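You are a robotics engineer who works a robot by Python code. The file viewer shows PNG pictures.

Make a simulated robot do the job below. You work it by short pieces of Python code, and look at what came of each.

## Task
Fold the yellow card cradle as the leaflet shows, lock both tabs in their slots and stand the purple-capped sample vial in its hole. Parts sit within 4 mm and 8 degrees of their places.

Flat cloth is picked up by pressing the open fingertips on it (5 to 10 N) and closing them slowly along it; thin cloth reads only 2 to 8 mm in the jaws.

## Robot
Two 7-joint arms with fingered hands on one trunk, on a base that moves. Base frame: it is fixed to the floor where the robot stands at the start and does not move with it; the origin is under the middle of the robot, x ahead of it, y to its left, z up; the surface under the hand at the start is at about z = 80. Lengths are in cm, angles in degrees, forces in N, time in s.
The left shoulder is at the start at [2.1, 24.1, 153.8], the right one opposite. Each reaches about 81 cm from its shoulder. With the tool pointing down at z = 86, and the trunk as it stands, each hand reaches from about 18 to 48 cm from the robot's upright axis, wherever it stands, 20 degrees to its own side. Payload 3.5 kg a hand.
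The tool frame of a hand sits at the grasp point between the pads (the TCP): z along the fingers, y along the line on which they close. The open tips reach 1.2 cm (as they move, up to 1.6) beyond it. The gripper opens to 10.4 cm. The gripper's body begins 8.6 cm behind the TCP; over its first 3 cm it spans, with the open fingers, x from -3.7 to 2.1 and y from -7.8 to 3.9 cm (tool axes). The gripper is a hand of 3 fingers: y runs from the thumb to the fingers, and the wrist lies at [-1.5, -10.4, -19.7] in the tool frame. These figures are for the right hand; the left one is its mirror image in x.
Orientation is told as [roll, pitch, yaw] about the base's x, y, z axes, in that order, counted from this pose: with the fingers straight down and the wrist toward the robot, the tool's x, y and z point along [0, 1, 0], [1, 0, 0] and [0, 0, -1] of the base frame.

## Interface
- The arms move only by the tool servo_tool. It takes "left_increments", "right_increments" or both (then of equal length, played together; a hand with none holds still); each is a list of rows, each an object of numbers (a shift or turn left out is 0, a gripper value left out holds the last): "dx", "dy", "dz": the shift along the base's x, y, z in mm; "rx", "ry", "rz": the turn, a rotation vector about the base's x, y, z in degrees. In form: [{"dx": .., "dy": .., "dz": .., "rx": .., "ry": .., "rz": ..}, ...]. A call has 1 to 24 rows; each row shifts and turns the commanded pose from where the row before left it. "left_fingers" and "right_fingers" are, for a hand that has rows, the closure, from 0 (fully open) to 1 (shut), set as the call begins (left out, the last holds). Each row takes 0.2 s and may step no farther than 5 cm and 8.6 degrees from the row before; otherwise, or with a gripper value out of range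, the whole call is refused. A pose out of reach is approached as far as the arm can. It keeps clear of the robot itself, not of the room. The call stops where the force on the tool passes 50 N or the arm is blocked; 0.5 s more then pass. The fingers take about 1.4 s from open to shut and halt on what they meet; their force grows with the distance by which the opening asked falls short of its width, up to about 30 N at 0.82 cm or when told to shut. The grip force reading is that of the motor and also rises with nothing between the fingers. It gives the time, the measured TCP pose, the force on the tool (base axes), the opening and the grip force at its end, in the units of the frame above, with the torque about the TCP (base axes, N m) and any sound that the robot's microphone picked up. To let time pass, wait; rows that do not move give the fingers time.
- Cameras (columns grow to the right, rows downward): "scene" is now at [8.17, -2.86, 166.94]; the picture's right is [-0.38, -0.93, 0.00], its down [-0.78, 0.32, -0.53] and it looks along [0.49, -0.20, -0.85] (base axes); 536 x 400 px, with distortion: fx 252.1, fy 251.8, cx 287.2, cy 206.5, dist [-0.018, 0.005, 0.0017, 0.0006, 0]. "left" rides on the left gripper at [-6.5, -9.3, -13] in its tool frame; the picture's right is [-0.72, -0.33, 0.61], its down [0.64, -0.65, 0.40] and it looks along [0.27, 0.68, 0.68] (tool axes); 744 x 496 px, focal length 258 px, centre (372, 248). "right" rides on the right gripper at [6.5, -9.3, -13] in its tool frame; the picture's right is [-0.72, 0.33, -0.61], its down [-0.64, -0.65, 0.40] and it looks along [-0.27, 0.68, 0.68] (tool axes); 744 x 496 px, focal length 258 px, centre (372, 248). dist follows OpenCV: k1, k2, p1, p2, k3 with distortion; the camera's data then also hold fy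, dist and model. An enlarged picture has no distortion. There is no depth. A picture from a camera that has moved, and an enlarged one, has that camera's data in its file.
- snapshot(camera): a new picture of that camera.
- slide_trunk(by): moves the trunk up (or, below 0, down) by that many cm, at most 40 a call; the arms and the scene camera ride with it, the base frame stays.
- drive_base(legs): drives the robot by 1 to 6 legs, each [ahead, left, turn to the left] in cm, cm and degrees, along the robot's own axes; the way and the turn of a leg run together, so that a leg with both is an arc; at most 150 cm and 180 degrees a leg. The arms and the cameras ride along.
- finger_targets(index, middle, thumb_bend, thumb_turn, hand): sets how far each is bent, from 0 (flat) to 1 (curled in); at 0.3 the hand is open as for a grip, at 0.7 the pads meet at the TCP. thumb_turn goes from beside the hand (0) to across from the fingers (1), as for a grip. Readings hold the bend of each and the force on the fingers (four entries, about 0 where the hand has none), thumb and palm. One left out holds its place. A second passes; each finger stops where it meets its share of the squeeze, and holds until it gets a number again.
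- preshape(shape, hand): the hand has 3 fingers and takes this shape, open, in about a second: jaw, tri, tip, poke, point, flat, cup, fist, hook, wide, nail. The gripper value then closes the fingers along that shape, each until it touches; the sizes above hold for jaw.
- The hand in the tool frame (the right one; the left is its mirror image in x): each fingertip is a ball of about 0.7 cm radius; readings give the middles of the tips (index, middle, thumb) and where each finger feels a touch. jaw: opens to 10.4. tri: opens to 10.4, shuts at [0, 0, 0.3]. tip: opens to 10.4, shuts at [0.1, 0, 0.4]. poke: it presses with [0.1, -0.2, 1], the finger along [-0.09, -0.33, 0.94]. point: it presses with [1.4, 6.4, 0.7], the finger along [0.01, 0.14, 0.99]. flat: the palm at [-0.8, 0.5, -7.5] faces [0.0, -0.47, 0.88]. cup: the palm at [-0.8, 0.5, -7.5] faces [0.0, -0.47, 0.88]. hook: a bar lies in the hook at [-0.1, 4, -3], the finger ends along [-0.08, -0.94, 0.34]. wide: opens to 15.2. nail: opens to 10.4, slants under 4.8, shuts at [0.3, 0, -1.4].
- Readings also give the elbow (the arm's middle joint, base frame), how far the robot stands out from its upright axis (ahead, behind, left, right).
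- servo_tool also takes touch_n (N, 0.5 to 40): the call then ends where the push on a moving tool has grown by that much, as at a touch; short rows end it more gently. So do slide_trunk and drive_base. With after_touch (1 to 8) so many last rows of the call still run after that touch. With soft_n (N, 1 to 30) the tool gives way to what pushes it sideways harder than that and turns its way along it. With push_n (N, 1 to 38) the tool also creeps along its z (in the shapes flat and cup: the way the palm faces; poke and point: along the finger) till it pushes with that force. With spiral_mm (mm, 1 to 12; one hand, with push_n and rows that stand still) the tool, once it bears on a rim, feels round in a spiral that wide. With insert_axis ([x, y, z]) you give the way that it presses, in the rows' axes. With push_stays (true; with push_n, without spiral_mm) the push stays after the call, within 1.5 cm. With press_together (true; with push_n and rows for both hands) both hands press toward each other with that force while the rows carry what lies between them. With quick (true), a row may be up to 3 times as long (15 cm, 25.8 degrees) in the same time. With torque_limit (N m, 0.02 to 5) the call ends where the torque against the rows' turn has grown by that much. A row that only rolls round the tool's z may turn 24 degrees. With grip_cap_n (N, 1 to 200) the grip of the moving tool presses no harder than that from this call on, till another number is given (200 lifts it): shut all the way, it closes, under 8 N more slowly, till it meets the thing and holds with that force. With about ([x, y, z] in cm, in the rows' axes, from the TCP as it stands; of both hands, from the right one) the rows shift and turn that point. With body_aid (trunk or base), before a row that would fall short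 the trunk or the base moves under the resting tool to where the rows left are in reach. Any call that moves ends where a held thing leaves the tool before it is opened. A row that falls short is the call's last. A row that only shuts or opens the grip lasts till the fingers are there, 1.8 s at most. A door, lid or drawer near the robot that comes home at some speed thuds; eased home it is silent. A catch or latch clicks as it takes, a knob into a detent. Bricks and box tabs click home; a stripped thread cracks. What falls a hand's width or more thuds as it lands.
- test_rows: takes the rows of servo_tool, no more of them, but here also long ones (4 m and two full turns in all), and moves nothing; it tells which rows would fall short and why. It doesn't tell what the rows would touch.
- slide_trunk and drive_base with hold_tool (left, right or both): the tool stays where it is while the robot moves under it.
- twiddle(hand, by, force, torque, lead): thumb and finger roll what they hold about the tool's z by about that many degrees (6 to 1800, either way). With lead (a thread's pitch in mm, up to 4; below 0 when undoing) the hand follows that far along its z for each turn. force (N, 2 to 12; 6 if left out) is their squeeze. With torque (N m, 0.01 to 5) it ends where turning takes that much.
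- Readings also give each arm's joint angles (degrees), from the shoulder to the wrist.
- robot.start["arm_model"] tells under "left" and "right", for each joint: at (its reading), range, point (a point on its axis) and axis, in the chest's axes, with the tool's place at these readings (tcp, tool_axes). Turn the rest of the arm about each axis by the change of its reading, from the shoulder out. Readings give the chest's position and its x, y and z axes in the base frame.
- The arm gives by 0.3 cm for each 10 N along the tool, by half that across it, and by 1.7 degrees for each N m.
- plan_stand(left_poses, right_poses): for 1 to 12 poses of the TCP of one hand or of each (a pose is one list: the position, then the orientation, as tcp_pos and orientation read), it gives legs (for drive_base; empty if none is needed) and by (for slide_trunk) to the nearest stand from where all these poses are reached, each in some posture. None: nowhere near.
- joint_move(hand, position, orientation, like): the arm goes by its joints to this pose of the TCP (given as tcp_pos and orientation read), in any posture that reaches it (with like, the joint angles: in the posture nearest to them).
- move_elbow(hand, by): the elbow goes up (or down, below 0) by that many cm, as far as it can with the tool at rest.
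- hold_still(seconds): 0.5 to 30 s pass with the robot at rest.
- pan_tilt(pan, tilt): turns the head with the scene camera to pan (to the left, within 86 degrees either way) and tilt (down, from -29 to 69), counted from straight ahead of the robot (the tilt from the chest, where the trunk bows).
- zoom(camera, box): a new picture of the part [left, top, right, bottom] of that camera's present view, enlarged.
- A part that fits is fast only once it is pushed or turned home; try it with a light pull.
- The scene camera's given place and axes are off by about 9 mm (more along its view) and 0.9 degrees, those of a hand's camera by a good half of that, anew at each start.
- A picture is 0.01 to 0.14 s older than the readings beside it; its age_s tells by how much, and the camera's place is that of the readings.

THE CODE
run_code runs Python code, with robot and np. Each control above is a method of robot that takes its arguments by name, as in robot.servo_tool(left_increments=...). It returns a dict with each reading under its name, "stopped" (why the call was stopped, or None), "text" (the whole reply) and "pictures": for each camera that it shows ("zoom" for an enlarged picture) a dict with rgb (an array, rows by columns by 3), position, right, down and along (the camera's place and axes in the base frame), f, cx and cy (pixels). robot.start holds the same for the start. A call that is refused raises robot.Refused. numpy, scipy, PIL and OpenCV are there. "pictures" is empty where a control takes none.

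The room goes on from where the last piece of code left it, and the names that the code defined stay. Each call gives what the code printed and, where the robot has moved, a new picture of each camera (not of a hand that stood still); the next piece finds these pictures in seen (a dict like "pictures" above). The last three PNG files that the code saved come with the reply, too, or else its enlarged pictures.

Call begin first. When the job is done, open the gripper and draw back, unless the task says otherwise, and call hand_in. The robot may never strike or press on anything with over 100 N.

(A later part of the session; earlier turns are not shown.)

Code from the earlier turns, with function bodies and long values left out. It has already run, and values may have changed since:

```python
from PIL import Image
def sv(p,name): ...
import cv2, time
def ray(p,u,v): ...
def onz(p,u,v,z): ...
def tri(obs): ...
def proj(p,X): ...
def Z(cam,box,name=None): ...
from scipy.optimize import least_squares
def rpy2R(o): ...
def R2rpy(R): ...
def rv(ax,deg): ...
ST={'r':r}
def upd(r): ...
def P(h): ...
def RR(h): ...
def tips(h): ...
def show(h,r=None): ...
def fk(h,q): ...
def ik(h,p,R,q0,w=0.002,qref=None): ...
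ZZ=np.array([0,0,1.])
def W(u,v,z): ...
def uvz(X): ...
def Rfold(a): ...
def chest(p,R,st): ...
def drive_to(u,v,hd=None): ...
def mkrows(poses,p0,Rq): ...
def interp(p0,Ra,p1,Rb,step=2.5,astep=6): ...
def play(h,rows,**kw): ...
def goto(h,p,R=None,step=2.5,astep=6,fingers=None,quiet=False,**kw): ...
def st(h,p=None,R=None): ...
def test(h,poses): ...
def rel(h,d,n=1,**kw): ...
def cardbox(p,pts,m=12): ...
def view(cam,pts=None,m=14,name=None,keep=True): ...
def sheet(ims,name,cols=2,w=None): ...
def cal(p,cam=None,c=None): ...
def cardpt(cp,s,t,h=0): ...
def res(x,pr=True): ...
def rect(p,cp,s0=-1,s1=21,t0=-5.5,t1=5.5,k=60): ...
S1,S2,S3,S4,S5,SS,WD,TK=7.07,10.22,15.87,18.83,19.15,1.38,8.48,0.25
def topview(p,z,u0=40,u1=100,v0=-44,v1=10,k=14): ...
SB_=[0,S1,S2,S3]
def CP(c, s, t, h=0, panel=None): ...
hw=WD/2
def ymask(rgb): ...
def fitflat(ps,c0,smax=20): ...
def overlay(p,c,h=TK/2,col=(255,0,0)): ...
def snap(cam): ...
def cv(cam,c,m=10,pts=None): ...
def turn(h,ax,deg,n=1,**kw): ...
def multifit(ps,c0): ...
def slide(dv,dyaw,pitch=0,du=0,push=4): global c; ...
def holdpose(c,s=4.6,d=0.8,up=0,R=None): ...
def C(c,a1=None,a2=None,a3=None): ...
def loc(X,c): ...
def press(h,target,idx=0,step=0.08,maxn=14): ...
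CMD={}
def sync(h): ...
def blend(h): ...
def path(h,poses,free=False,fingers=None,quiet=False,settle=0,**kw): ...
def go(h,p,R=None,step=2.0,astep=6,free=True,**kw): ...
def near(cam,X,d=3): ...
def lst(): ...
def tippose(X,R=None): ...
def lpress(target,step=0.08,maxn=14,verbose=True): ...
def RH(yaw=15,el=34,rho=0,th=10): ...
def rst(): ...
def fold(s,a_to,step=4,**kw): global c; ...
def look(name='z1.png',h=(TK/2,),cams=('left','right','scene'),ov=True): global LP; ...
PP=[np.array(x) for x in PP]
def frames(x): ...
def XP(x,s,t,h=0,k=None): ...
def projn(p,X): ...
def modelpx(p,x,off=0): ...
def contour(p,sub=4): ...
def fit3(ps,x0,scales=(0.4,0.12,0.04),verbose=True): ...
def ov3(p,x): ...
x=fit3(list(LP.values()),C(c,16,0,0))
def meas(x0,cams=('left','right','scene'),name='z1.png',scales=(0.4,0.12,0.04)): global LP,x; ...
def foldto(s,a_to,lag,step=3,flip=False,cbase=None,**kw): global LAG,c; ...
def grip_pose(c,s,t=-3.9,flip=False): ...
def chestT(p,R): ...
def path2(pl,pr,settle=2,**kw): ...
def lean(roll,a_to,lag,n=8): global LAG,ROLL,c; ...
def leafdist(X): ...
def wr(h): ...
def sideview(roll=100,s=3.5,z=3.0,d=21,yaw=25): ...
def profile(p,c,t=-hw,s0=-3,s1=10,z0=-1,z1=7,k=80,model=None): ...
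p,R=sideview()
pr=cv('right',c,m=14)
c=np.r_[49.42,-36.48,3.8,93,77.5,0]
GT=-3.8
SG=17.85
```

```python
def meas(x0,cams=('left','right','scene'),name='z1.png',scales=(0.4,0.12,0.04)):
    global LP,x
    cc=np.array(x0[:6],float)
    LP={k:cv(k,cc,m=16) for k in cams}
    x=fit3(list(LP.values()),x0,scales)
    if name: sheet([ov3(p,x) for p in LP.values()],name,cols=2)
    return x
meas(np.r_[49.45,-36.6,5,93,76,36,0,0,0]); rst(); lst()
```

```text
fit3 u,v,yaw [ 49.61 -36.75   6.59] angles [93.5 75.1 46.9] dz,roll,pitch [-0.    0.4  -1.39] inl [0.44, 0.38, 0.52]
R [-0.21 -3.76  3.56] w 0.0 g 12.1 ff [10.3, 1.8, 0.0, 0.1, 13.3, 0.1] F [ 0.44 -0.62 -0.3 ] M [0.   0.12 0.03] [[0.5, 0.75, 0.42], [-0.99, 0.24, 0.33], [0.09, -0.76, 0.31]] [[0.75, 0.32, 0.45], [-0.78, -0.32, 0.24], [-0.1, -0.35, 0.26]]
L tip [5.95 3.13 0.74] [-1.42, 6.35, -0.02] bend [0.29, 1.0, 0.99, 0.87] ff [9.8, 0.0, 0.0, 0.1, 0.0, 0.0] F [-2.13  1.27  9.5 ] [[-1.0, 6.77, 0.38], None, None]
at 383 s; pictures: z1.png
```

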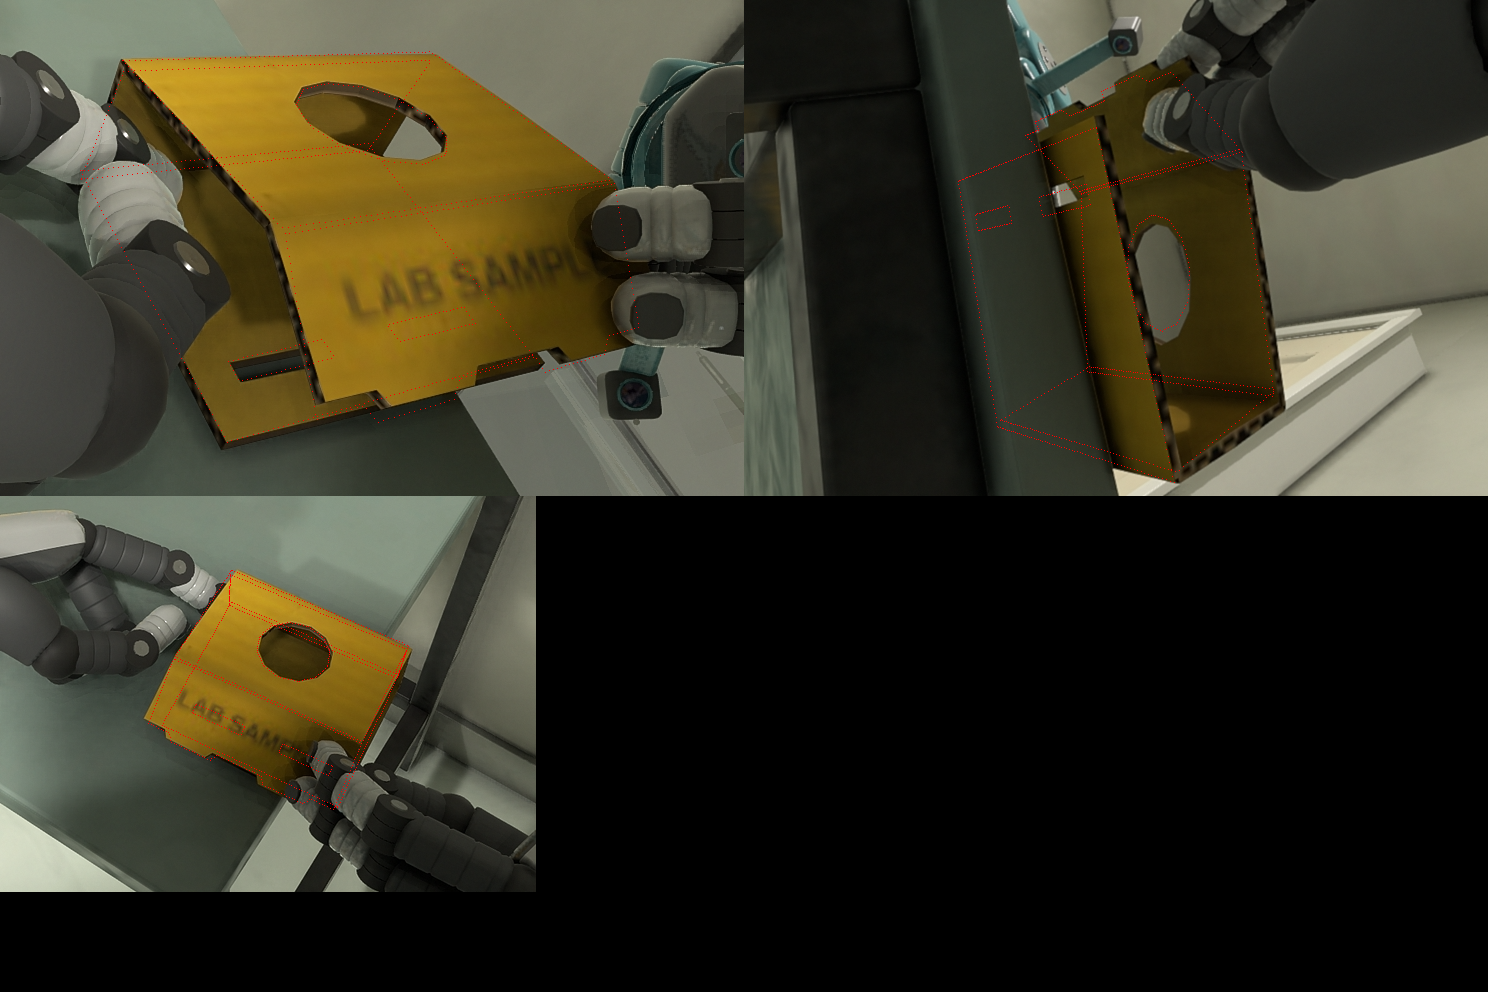

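```python
def fitpts(ob,x0):
    ids=sorted(set(o[0] for o in ob))
    def f(y):
        o=[]
        for cam,(s,t,h,k),uv in ob:
            i=ids.index(cam); o+=list((proj(LP[cam],XP(y[:9],s,t,h*TK/2,k)+y[9+3*i:12+3*i])-uv)/2)
        return np.r_[o,y[9:]/0.1,y[6]/0.04,y[7]/1.0,y[8]/1.0]
    s_=least_squares(f,np.r_[x0,np.zeros(3*len(ids))]); print('fitpts',s_.x[:9],'res',(s_.fun[:2*len(ob)]*2).round(0)); return s_.x[:9]
xm=fitpts([('left',(S2,hw,-1,2),(125,60)),('left',(S2,-hw,-1,2),(435,54)),('left',(S3,hw,-1,2),(271,222)),('left',(S4,hw,-1,3),(325,401)),('left',(0,hw,1,0),(226,442)),('left',(0,-hw,1,0),(545,365)),
 ('right',(0,-hw,-1,0),(353,118)),('right',(S1,-hw,-1,0),(431,482)),('right',(S2,-hw,-1,2),(542,408)),
 ('scene',(S2,hw,-1,2),(232,74)),('scene',(S2,-hw,-1,2),(411,154)),('scene',(S3,hw,-1,2),(173,161)),('scene',(S4,hw,-1,3),(144,222))],x)
LEN=[S1,S2-S1,S3-S2,S4-S3]
def visible(p,X,k,F):
    o=p['position']; D=X-o; vis=np.ones(len(X),bool)
    for j,(oj,Rj) in enumerate(F):
        if j==k: continue
        den=D@Rj[:,2]; lam=((oj-o)@Rj[:,2])/np.where(abs(den)<1e-9,1e-9,den); Y=(o+D*lam[:,None]-oj)@Rj
        hit=(lam>0)&(lam<1-0.3/np.linalg.norm(D,axis=1))&(Y[:,0]>0.05)&(Y[:,0]<LEN[j]-0.05)&(abs(Y[:,1])<hw-0.05)
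        if j==2: hit&=np.hypot(Y[:,0]-2.83,Y[:,1])>1.6
        vis&=~hit
    return vis
def modelpx(p,x,off=0):
    out=[]; F=frames(x)
    for k,(o,R) in enumerate(F):
        h=np.sign((p['position']-o)@R[:,2])*TK/2
        X=o+np.c_[PP[k][:,0]-SB_[k],PP[k][:,1],np.full(len(PP[k]),h)]@R.T
        out.append(X[visible(p,X,k,F)]+off)
    return projn(p,np.vstack(out))
def ymask(rgb):
    hsv=cv2.cvtColor(cv2.GaussianBlur(rgb,(3,3),0),cv2.COLOR_RGB2HSV); return ((hsv[...,0]>14)&(hsv[...,0]<32)&(hsv[...,1]>170)&(hsv[...,2]>38)).astype(np.uint8)
x=fit3(list(LP.values()),xm,(0.12,0.04)); sheet([ov3(p,x) for p in LP.values()],'z1.png',cols=2)
```

```text
fitpts [ 49.45 -36.74   4.53  88.73  81.33  33.23  -0.02  -0.26   0.27] res [ 0. -0. -1.  1. -1. -1.  0.  1.  3. -1. -2. -2. -0.  2. -1. -2.  1. -1.  3.  0. -2. -0.  2. -3. -2.  1.]
fit3 u,v,yaw [ 49.5  -36.77   4.54] angles [89.9 79.1 34.5] dz,roll,pitch [-0.04 -0.45  0.06] inl [0.67, 0.57, 0.76]
at 383 s; pictures: z1.png
```

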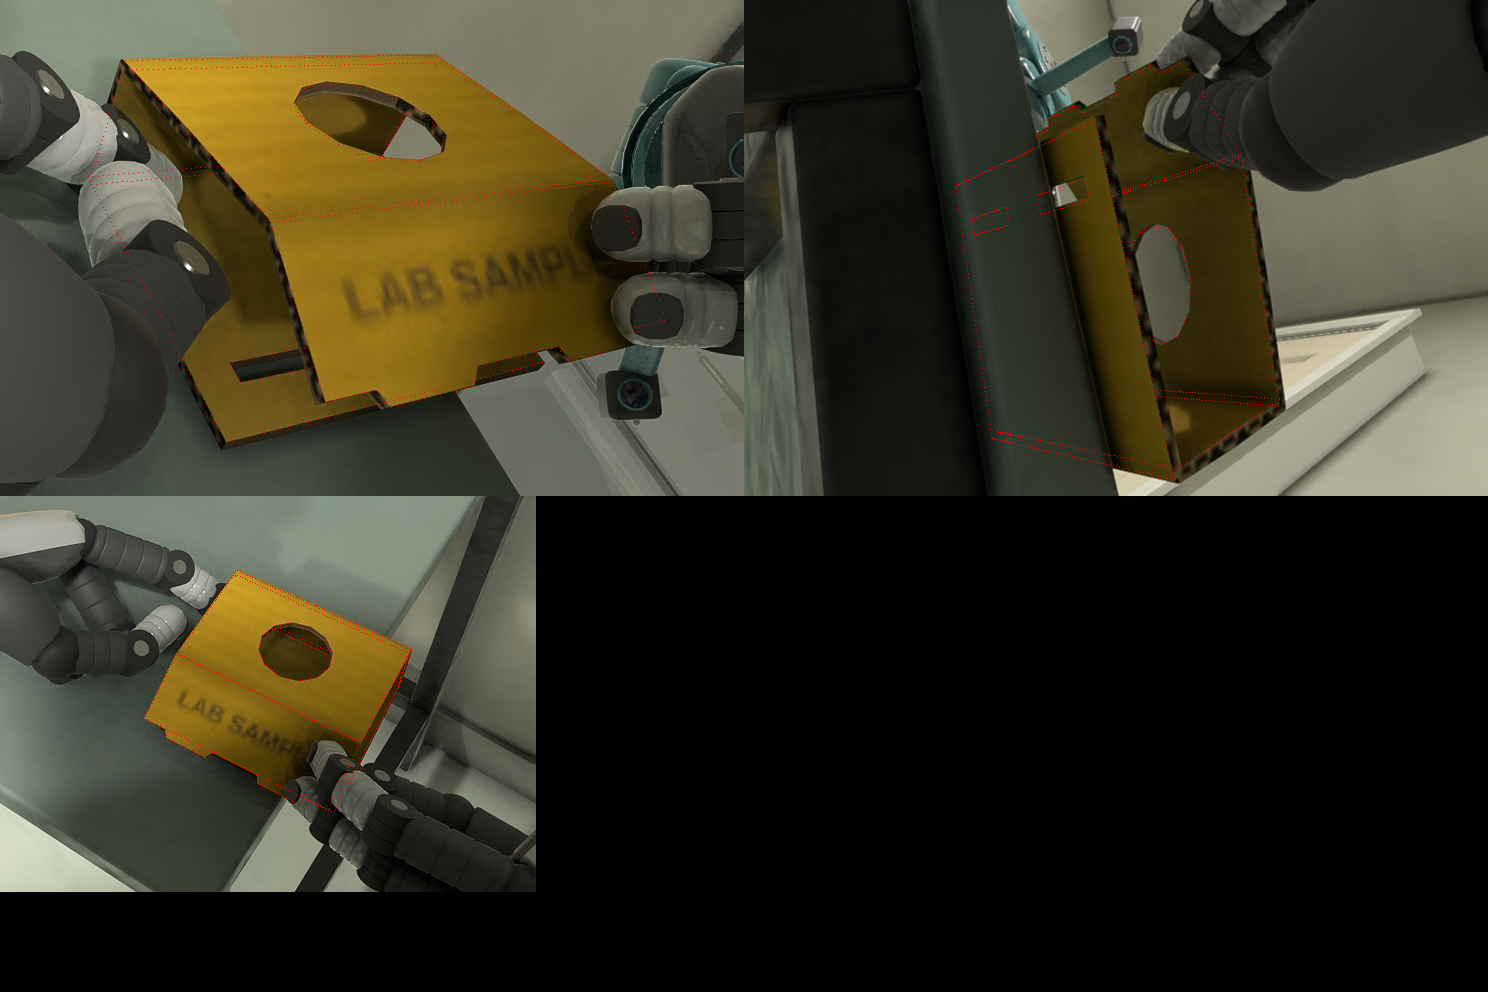

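```python
def inpanel(X,k=3,xx=None):
    o,R=frames(x if xx is None else xx)[k]; return R.T@(X-o)
def gripinfo(k=3):
    p,R=CMD['right'][:2]; r=ST['r']
    print('tips',np.array([inpanel(p+R@np.array(t),k) for t in r['right_fingertips']]).round(2).tolist(),'TCP',inpanel(p,k),inpanel(P('right'),k))
    if r.get('right_touch'): print('touch',[None if t is None else inpanel(p+R@np.array(t),k).round(2).tolist() for t in r['right_touch']])
    Rp=frames(x)[k][1]; print('lag',np.degrees(np.arctan2(R[:,0]@Rp[:,2],R[:,0]@Rp[:,0])).round(1))
gripinfo()
```

```text
tips [[2.83, -3.1, -0.61], [1.26, -3.21, -0.71], [1.87, -3.22, 0.63]] TCP [ 2.08 -3.53 -0.11] [ 2.02 -3.49  0.01]
touch [[2.89, -3.07, -0.11], [1.24, -3.3, -0.11], [1.85, -3.27, 0.18]]
lag 22.6
at 383 s; pictures: none, as the robot has not moved
```

```python
foldto(SG,[92,77,12],0)
upd(robot.servo_tool(right_increments=[{}]*5,right_fingers=0.87)); rst()
meas(np.r_[x[:3],92,78,10,0,0,0],name=None); gripinfo()
c=np.r_[x[:6]]; SG=S3+1.68; GT=-3.8; LAG=0
go('right',*grip_pose(c,SG,GT),step=0.2,free=False,quiet=True)
upd(robot.servo_tool(right_increments=[{}]*6,right_fingers=1.0,grip_cap_n=12)); rst(); gripinfo()
foldto(SG,[92,77,c[5]+6],10)
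foldto(SG,[92,76,70],20)
meas(np.r_[c,0,0,0],name='z1.png'); gripinfo()
```

```text
R [-0.54 -3.91  4.42] w 0.0 g 12.3 ff [5.5, 5.6, 0.0, 0.0, 11.2, 0.0] F [ 1.27  1.2  -0.4 ] M [-0.01 -0.    0.  ] [[0.61, 0.62, 0.4], [-0.97, 0.54, 0.32], [-0.09, -0.62, 0.25]] [[0.5, 0.16, 0.48], [-0.98, 0.17, 0.34], [-0.09, -0.15, 0.36]]
L tip [5.86 3.21 0.66] [-1.29, 6.25, -0.01] bend [0.29, 1.0, 0.99, 0.87] ff [9.9, 0.1, 0.1, 0.0, 0.1, 0.0] F [-0.5  0.4  9.5] [[-1.0, 6.81, 0.51], None, None]
R [-0.55 -3.95  4.42] w 1.32 g 0.1 ff [0.0, 0.0, 0.0, 0.1, 0.0, 0.0] F [-0.59 -0.13  0.1 ] M [0.02 0.01 0.  ] [[0.61, 1.35, 0.34], [-1.11, 1.37, 0.38], [-0.01, -1.6, 0.31]] None
fit3 u,v,yaw [ 49.54 -36.8    4.92] angles [91.4 77.4 10.4] dz,roll,pitch [-0.04  0.07 -0.01] inl [0.73, 0.4, 0.74]
tips [[2.84, -3.1, -1.28], [1.12, -3.1, -1.35], [2.12, -3.15, 1.65]] TCP [ 2.19 -3.46  0.05] [ 2.18 -3.6  -0.05]
lag 1.9
R [-0.15 -3.9   4.42] w 0.0 g 12.0 ff [7.3, 4.5, 0.0, 0.1, 11.9, 0.0] F [ 0.43  0.81 -0.7 ] M [ 0.03 -0.    0.  ] [[0.55, 0.71, 0.45], [-1.08, 0.68, 0.37], [-0.01, -0.6, 0.29]] [[0.68, 0.18, 0.4], [-1.14, 0.21, 0.38], [0.02, -0.14, 0.29]]
tips [[2.23, -3.34, -0.75], [0.6, -3.42, -0.72], [1.67, -3.51, 0.55]] TCP [ 1.68 -3.79 -0.05] [ 1.61 -3.89 -0.06]
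touch [[2.36, -3.39, -0.22], [0.54, -3.41, -0.25], [1.7, -3.5, 0.09]]
lag -0.0
R [-0.31 -3.86  4.05] w 0.0 g 11.8 ff [8.9, 3.1, 0.0, 0.1, 12.7, 0.0] F [ 0.06 -0.29  0.1 ] M [-0.    0.06  0.01] [[0.61, 0.77, 0.36], [-1.21, 0.59, 0.41], [-0.01, -0.6, 0.29]] [[0.56, 0.25, 0.34], [-0.99, 0.07, 0.44], [-0.01, -0.11, 0.25]]
L tip [5.67 3.27 0.63] [-1.39, 6.25, 0.01] bend [0.29, 1.0, 0.99, 0.87] ff [9.4, 0.0, 0.1, 0.0, 0.0, 0.0] F [-0.61 -0.95  8.8 ] [[-0.99, 6.78, 0.36], None, None]
R [ 0.62 -3.71  2.93] w 0.0 g 12.4 ff [10.8, 1.8, 0.0, 0.0, 13.8, 0.0] F [ 0.57 -0.28  0.6 ] M [0.03 0.06 0.01] [[0.44, 0.83, 0.37], [-0.96, 0.56, 0.29], [-0.01, -0.6, 0.29]] [[0.64, 0.44, 0.43], [-0.91, 0.04, 0.33], [-0.12, -0.11, 0.43]]
L tip [5.68 3.3  0.65] [-1.39, 6.25, 0.01] bend [0.29, 1.0, 0.99, 0.87] ff [9.8, 0.0, 0.0, 0.0, 0.0, 0.0] F [-1.28  1.15  9.6 ] [[-1.11, 6.75, 0.49], None, None]
fit3 u,v,yaw [ 49.43 -36.67   4.29] angles [91.9 75.6 76. ] dz,roll,pitch [-0.03 -0.64 -0.05] inl [0.67, 0.5, 0.77]
tips [[2.35, -3.59, -0.69], [0.93, -3.68, -0.78], [1.56, -3.66, 0.58]] TCP [ 1.72 -3.96  0.  ] [ 1.77 -3.87  0.11]
touch [[2.45, -3.53, -0.27], [0.84, -3.63, -0.27], [1.57, -3.53, 0.07]]
lag 14.5
at 399 s; pictures: scene, right, left, z1.png
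```

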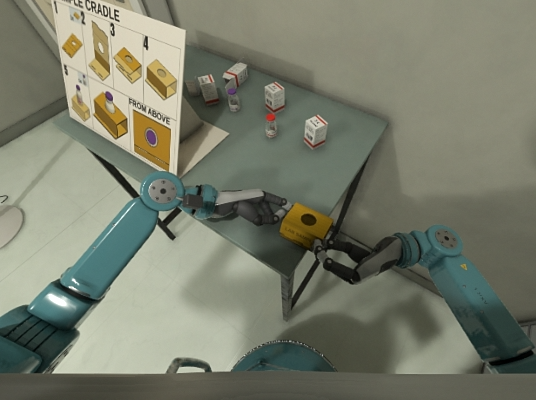

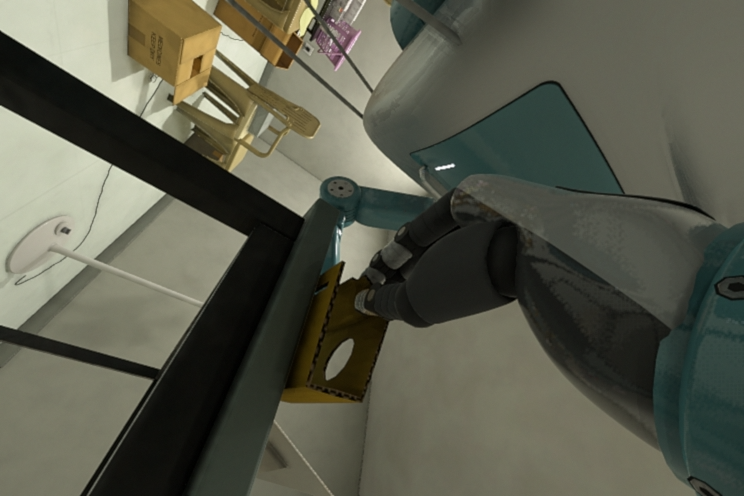

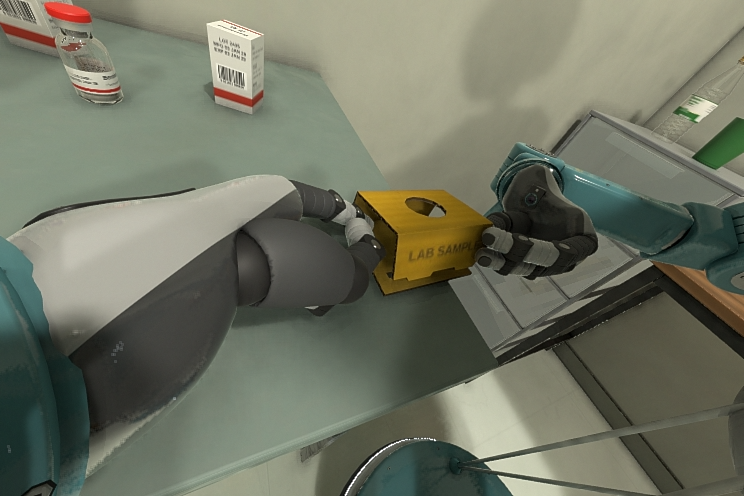

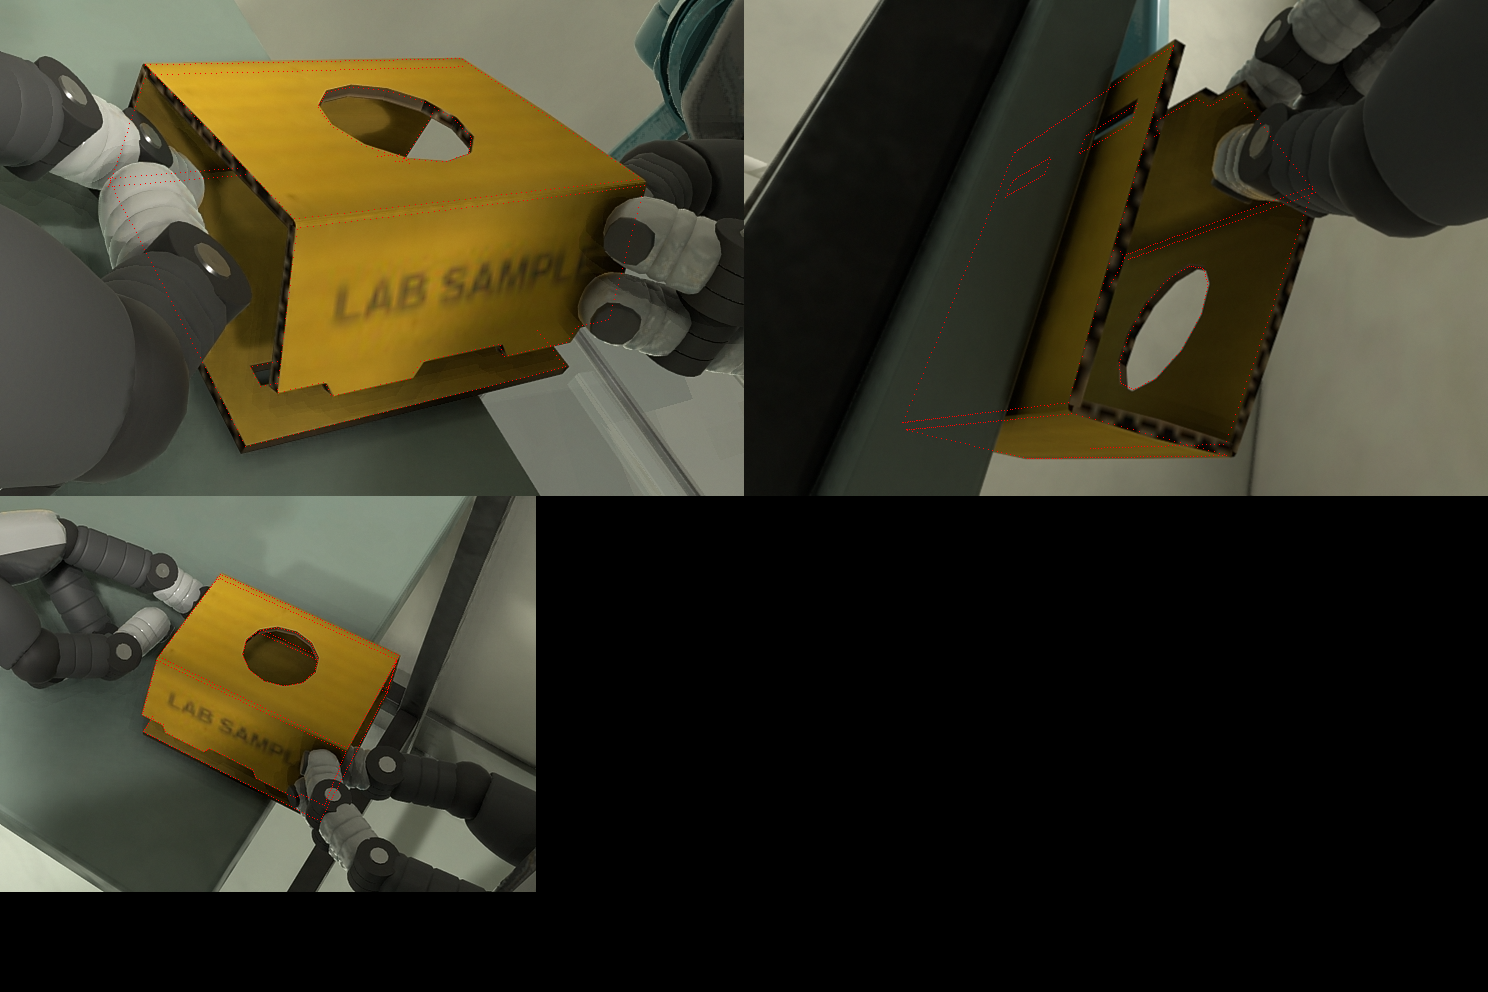

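```python
foldto(SG,[92,76,104],14)
meas(np.r_[x[:3],92,76,104,0,0,0],name=None); gripinfo()
```

```text
R [ 1.6  -3.67  2.71] w 0.0 g 12.2 ff [10.0, 2.7, 0.0, 0.1, 13.0, 0.0] F [ 0.93 -0.51  0.8 ] M [-0.    0.06  0.  ] [[0.44, 0.83, 0.37], [-0.99, 0.59, 0.33], [-0.05, -0.61, 0.26]] [[0.63, 0.37, 0.53], [-0.93, 0.13, 0.4], [-0.03, -0.04, 0.29]]
L tip [5.67 3.3  0.64] [-1.39, 6.25, 0.01] bend [0.29, 1.0, 0.99, 0.87] ff [9.1, 0.0, 0.0, 0.0, 0.1, 0.0] F [-0.66 -0.25  9.6 ] [[-1.07, 6.74, 0.53], None, None]
fit3 u,v,yaw [ 49.4  -36.65   4.16] angles [ 90.8  78.1 107.4] dz,roll,pitch [0.04 0.2  0.57] inl [0.72, 0.66, 0.8]
tips [[2.18, -3.57, -0.74], [0.73, -3.61, -0.76], [1.44, -3.66, 0.59]] TCP [ 1.59 -3.93 -0.  ] [ 1.66 -3.8   0.1 ]
touch [[2.28, -3.4, -0.26], [0.7, -3.53, -0.3], [1.56, -3.64, 0.03]]
lag 10.3
at 402 s; pictures: scene, right, 664_zoom.png, 666_zoom.png, 668_zoom.png
```

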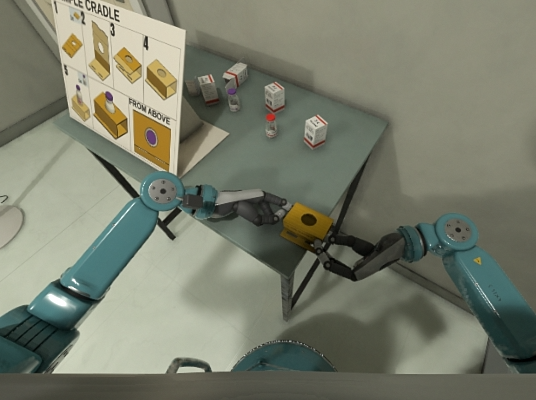

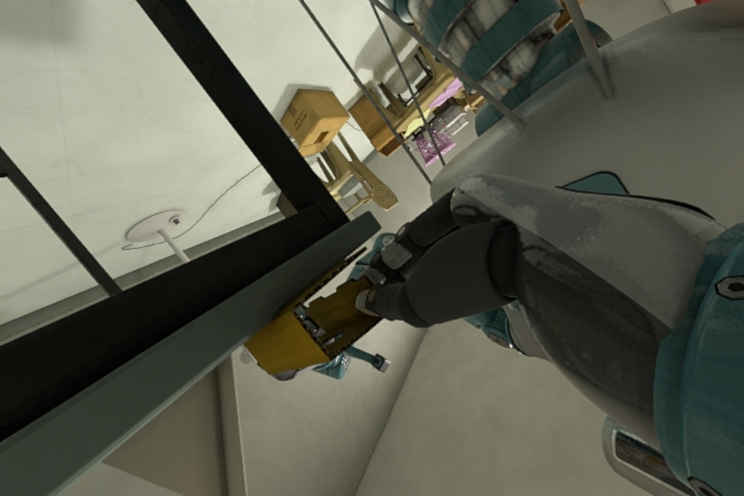

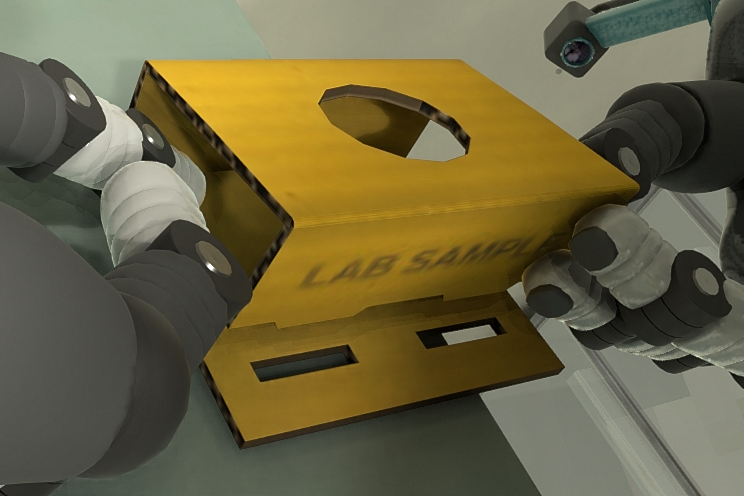

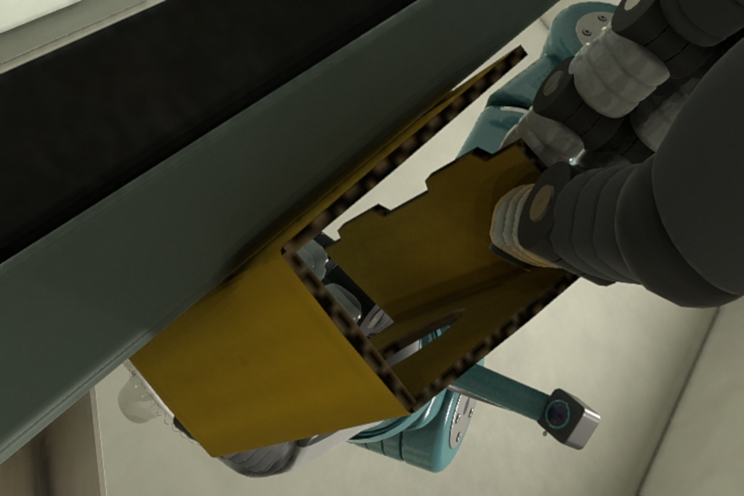

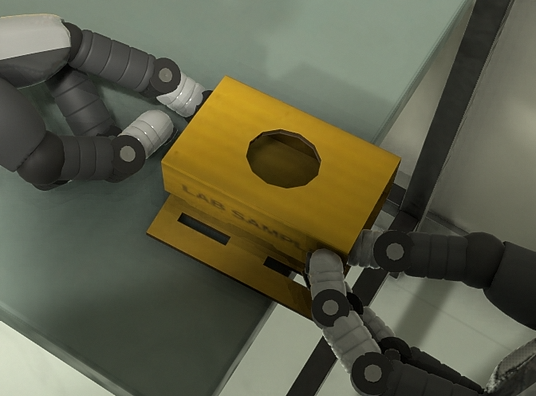

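```python
foldto(SG,[92,76,117],11.5,step=2)
meas(np.r_[x[:3],91,78,118,0,0,0],name=None); gripinfo()
foldto(SG,[91,81,96],2,step=2.5)
meas(np.r_[x[:3],91,81,96,0,0,0],name='z1.png'); gripinfo()
def tabs(xx=None):
    xx=x if xx is None else xx
    for t in (2.12,-2.12): print('tab end in base frame (slot s 1.14..1.62, top face z 0.125):',inpanel(XP(xx,S5,t),0,xx))
tabs()
```

```text
R [ 1.95 -3.79  2.77] w 0.0 g 12.1 ff [10.6, 1.9, 0.0, 0.1, 16.4, 0.0] F [0. 0. 0.] M [-0.02  0.08  0.01] [[0.44, 0.83, 0.37], [-0.99, 0.59, 0.33], [-0.02, -0.6, 0.26]] [[0.62, 0.39, 0.36], [-0.86, 0.02, 0.36], [-0.21, -0.31, 0.26]]
L tip [5.84 3.33 0.85] [-1.39, 6.25, 0.01] bend [0.29, 1.0, 0.99, 0.87] ff [9.5, 0.0, 0.0, 0.0, 0.0, 0.0] F [-0.25  0.66  9.7 ] [[-1.15, 6.77, 0.49], None, None]
fit3 u,v,yaw [ 49.51 -36.78   4.83] angles [ 90.8  78.5 118.3] dz,roll,pitch [-0.01 -0.87  0.05] inl [0.72, 0.63, 0.78]
tips [[2.22, -3.47, -0.83], [0.78, -3.54, -0.82], [1.55, -3.6, 0.51]] TCP [ 1.67 -3.85 -0.08] [ 1.74 -3.84 -0.02]
touch [[2.33, -3.48, -0.37], [0.81, -3.51, -0.23], [1.41, -3.6, 0.19]]
lag 9.0
R [ 1.24 -3.97  2.35] w 0.0 g 12.0 ff [7.9, 3.2, 0.0, 0.0, 11.8, 0.0] F [ 0.29  1.91 -0.8 ] M [0.02 0.02 0.  ] [[0.46, 0.77, 0.39], [-1.1, 0.7, 0.4], [-0.08, -0.6, 0.36]] [[0.54, 0.21, 0.38], [-0.95, 0.27, 0.48], [-0.07, -0.11, 0.31]]
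L tip [5.79 3.32 0.85] [-1.39, 6.25, 0.01] bend [0.28, 1.0, 0.99, 0.87] ff [9.4, 0.0, 0.0, 0.0, 0.1, 0.0] F [-2.59 -0.78  9.9 ] [[-1.13, 6.9, 0.4], None, None]
fit3 u,v,yaw [ 49.5  -36.78   5.24] angles [ 93.6  77.3 105.6] dz,roll,pitch [ 0.    0.03 -0.22] inl [0.66, 0.49, 0.74]
tips [[2.15, -3.43, -0.92], [0.61, -3.42, -0.67], [1.77, -3.47, 0.5]] TCP [ 1.78 -3.83 -0.1 ] [ 1.8  -4.   -0.23]
touch [[2.29, -3.45, -0.37], [0.81, -3.35, -0.26], [1.73, -3.52, 0.02]]
lag -6.7
tab end in base frame (slot s 1.14..1.62, top face z 0.125): [1.66 2.12 0.78]
tab end in base frame (slot s 1.14..1.62, top face z 0.125): [ 1.66 -2.12  0.78]
at 407 s; pictures: scene, right, z1.png
```

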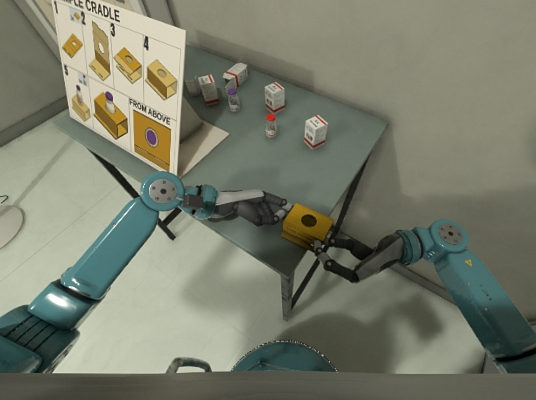

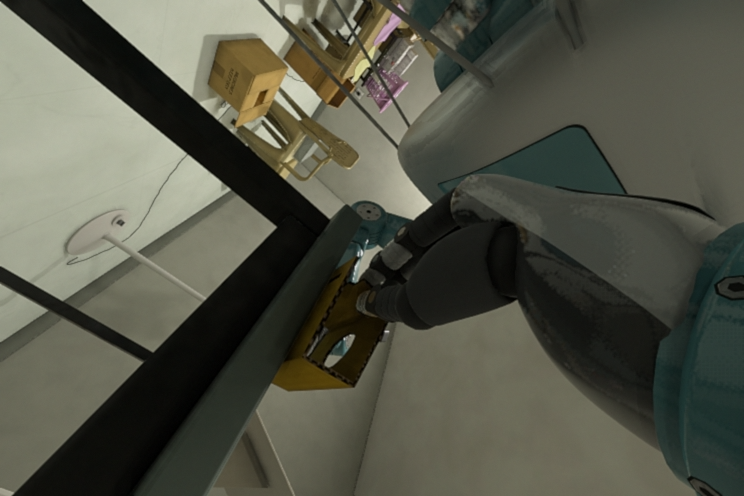

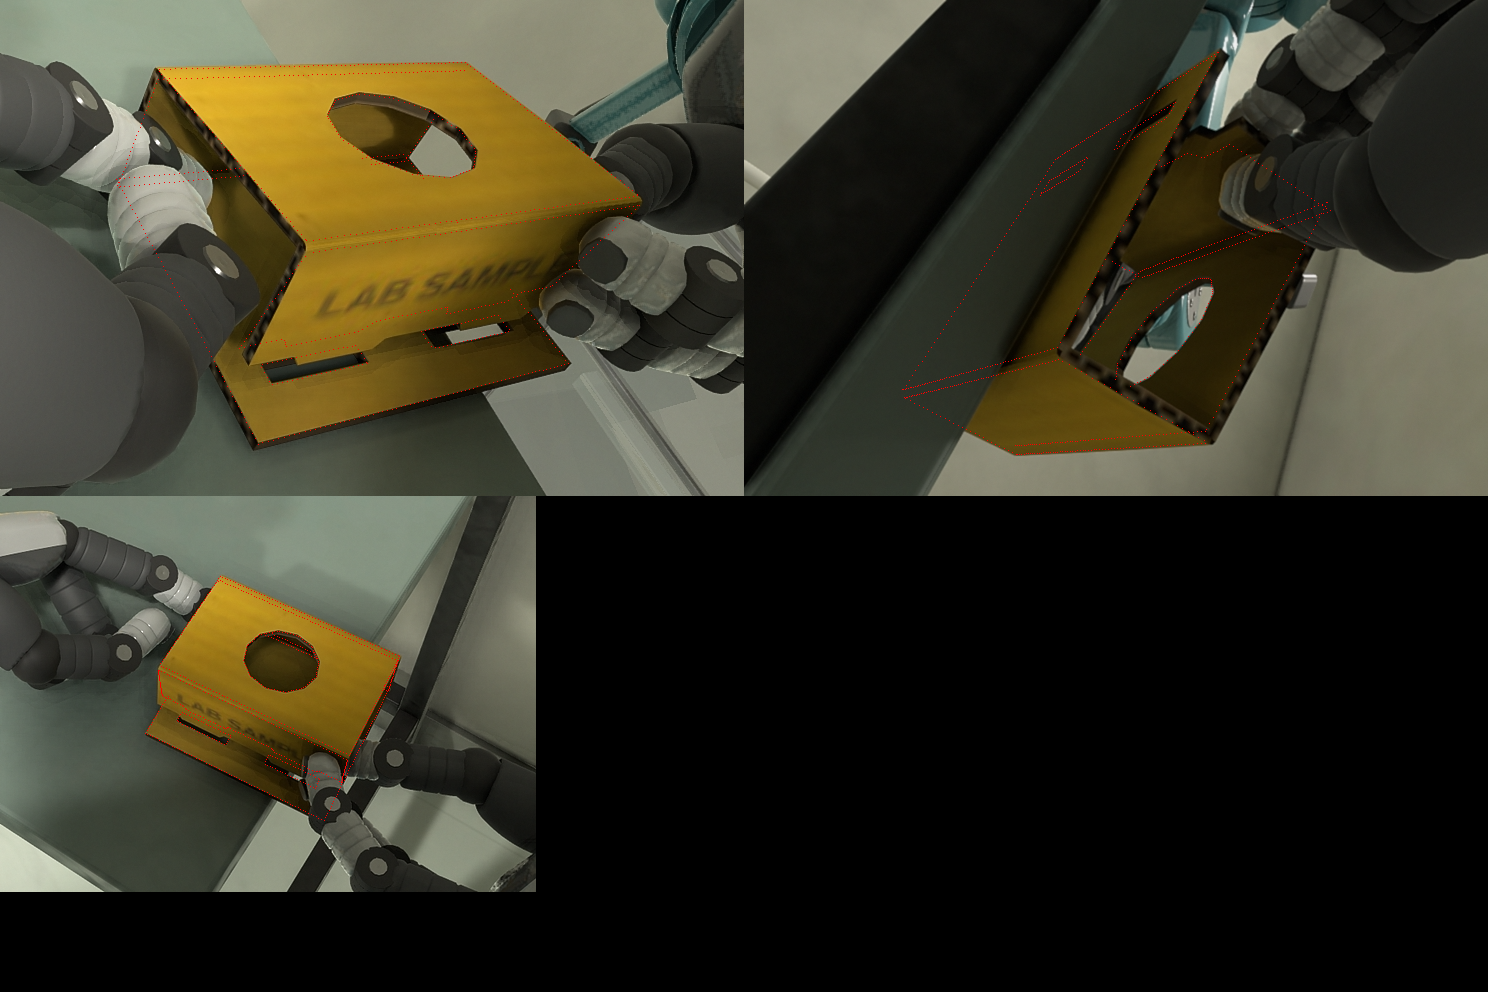

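```python
xm=fitpts([('left',(S2,hw,-1,2),(158,69)),('left',(S2,-hw,-1,2),(466,63)),('left',(S3,hw,-1,2),(304,243)),('left',(S3,-hw,-1,2),(641,202)),('left',(S4,hw,-1,3),(251,364)),('left',(0,hw,1,0),(258,443)),('left',(0,-hw,1,0),(570,364)),
 ('right',(0,-hw,-1,0),(477,50)),('right',(S1,-hw,-1,0),(316,350)),('right',(S2,-hw,-1,2),(471,442)),
 ('scene',(S2,hw,-1,2),(220,80)),('scene',(S2,-hw,-1,2),(401,162)),('scene',(S3,hw,-1,2),(159,171)),('scene',(S4,hw,-1,3),(158,207)),('scene',(0,hw,1,0),(146,238))],x); tabs(xm)
x=fit3(list(LP.values()),xm,(0.06,0.03)); sheet([ov3(p,x) for p in LP.values()],'z1.png',cols=2); tabs(); gripinfo()
```

```text
fitpts [ 49.5  -36.82   4.95  93.33  78.25  97.66  -0.01  -0.11  -0.18] res [ 1.  1.  1.  0.  2.  0. -3. -3. -3.  1.  1. -0. -1. -0. -2.  2. -1. -2.  2. -0.  1.  0. -1. -1.  0. -1. -0.  0. -1. -1.]
tab end in base frame (slot s 1.14..1.62, top face z 0.125): [1.25 2.12 0.69]
tab end in base frame (slot s 1.14..1.62, top face z 0.125): [ 1.25 -2.12  0.69]
fit3 u,v,yaw [ 49.51 -36.79   5.21] angles [93.4 77.7 97.6] dz,roll,pitch [-0.    0.   -0.16] inl [0.7, 0.5, 0.83]
tab end in base frame (slot s 1.14..1.62, top face z 0.125): [1.23 2.12 0.73]
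tab end in base frame (slot s 1.14..1.62, top face z 0.125): [ 1.23 -2.12  0.73]
tips [[2.22, -3.42, -0.64], [0.66, -3.41, -0.59], [1.66, -3.46, 0.72]] TCP [ 1.75 -3.81  0.12] [ 1.79 -3.99  0.  ]
touch [[2.29, -3.43, -0.07], [0.81, -3.33, -0.16], [1.68, -3.5, 0.23]]
lag 1.0
at 407 s; pictures: z1.png
```

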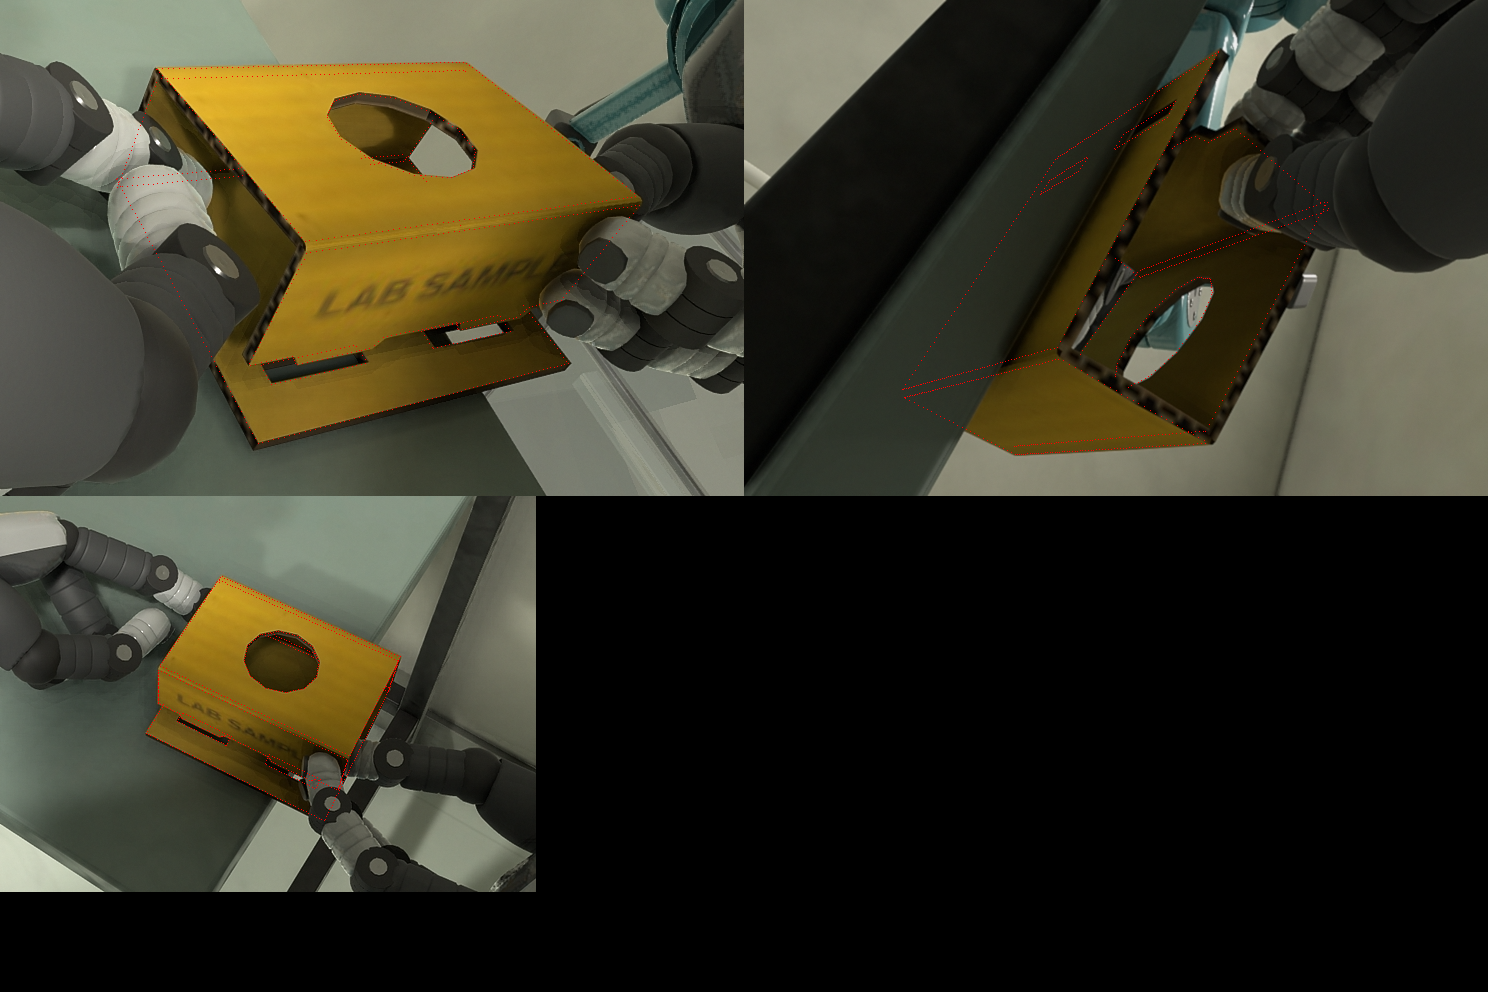

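```python
def rmove(ds,dz,dt=0,rot=0,step=0.1,**kw):
    p,R=CMD['right'][:2]
    r=go('right',p+rv(ZZ,x[2])@W(ds,dt,dz),R@rv([0,0,-1],rot),step=step,astep=1.5,free=False,quiet=True,settle=2,**kw); rst(); lst()
    print([ (k,r[k]) for k in r if k not in robot.start and 'touch' not in k and 'joints allow' not in k]); return r
def closeups(name='z2.png'):
    pts=[XP(x,s,t,0,0)+ZZ*z for s in (0.3,2.2) for t in (-hw,hw) for z in (0,1.2)]
    ims=[cv(k,c,pts=pts,m=3) for k in ('left','scene')]
    ims.append(cv('right',c,pts=[XP(x,s,t,0,0)+ZZ*z for s in (0,2.8) for t in (-hw,0) for z in (-0.3,1.2)],m=3))
    ims.append(cv('left',c,pts=[XP(x,s,t,0,0)+ZZ*z for s in (0.8,2) for t in (0.5,hw) for z in (0,0.6)],m=3))
    sheet([(255*(i['rgb']/255.)**0.7).astype(np.uint8) for i in ims],name)
rmove(0.12,-0.45)
meas(np.r_[x[:3],92,83,94,0,0,0],name=None,scales=(0.1,0.04)); tabs(); closeups()
```

```text
R [ 1.36 -3.89  1.99] w 0.0 g 11.9 ff [7.9, 4.6, 0.1, 0.0, 12.2, 0.1] F [-0.6  -0.54 -0.7 ] M [-0.02  0.04 -0.01] [[0.68, 0.54, 0.4], [-1.1, 0.7, 0.4], [-0.08, -0.6, 0.36]] [[0.72, 0.22, 0.42], [-1.09, 0.19, 0.5], [0.04, -0.16, 0.32]]
L tip [5.82 3.32 0.86] [-1.39, 6.25, 0.01] bend [0.29, 1.0, 0.99, 0.87] ff [9.5, 0.1, 0.0, 0.0, 0.0, 0.0] F [-0.56 -0.23  9.9 ] [[-1.15, 6.85, 0.53], None, None]
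[('left_mean force', [-0.51, -0.09, 9.48]), ('right_mean force', [-0.77, -0.79, -0.29])]
fit3 u,v,yaw [ 49.49 -36.74   5.02] angles [89.8 86.  95. ] dz,roll,pitch [-0.   -0.   -0.03] inl [0.67, 0.49, 0.81]
tab end in base frame (slot s 1.14..1.62, top face z 0.125): [1.49 2.12 0.28]
tab end in base frame (slot s 1.14..1.62, top face z 0.125): [ 1.49 -2.12  0.28]
at 408 s; pictures: scene, right, z2.png
```

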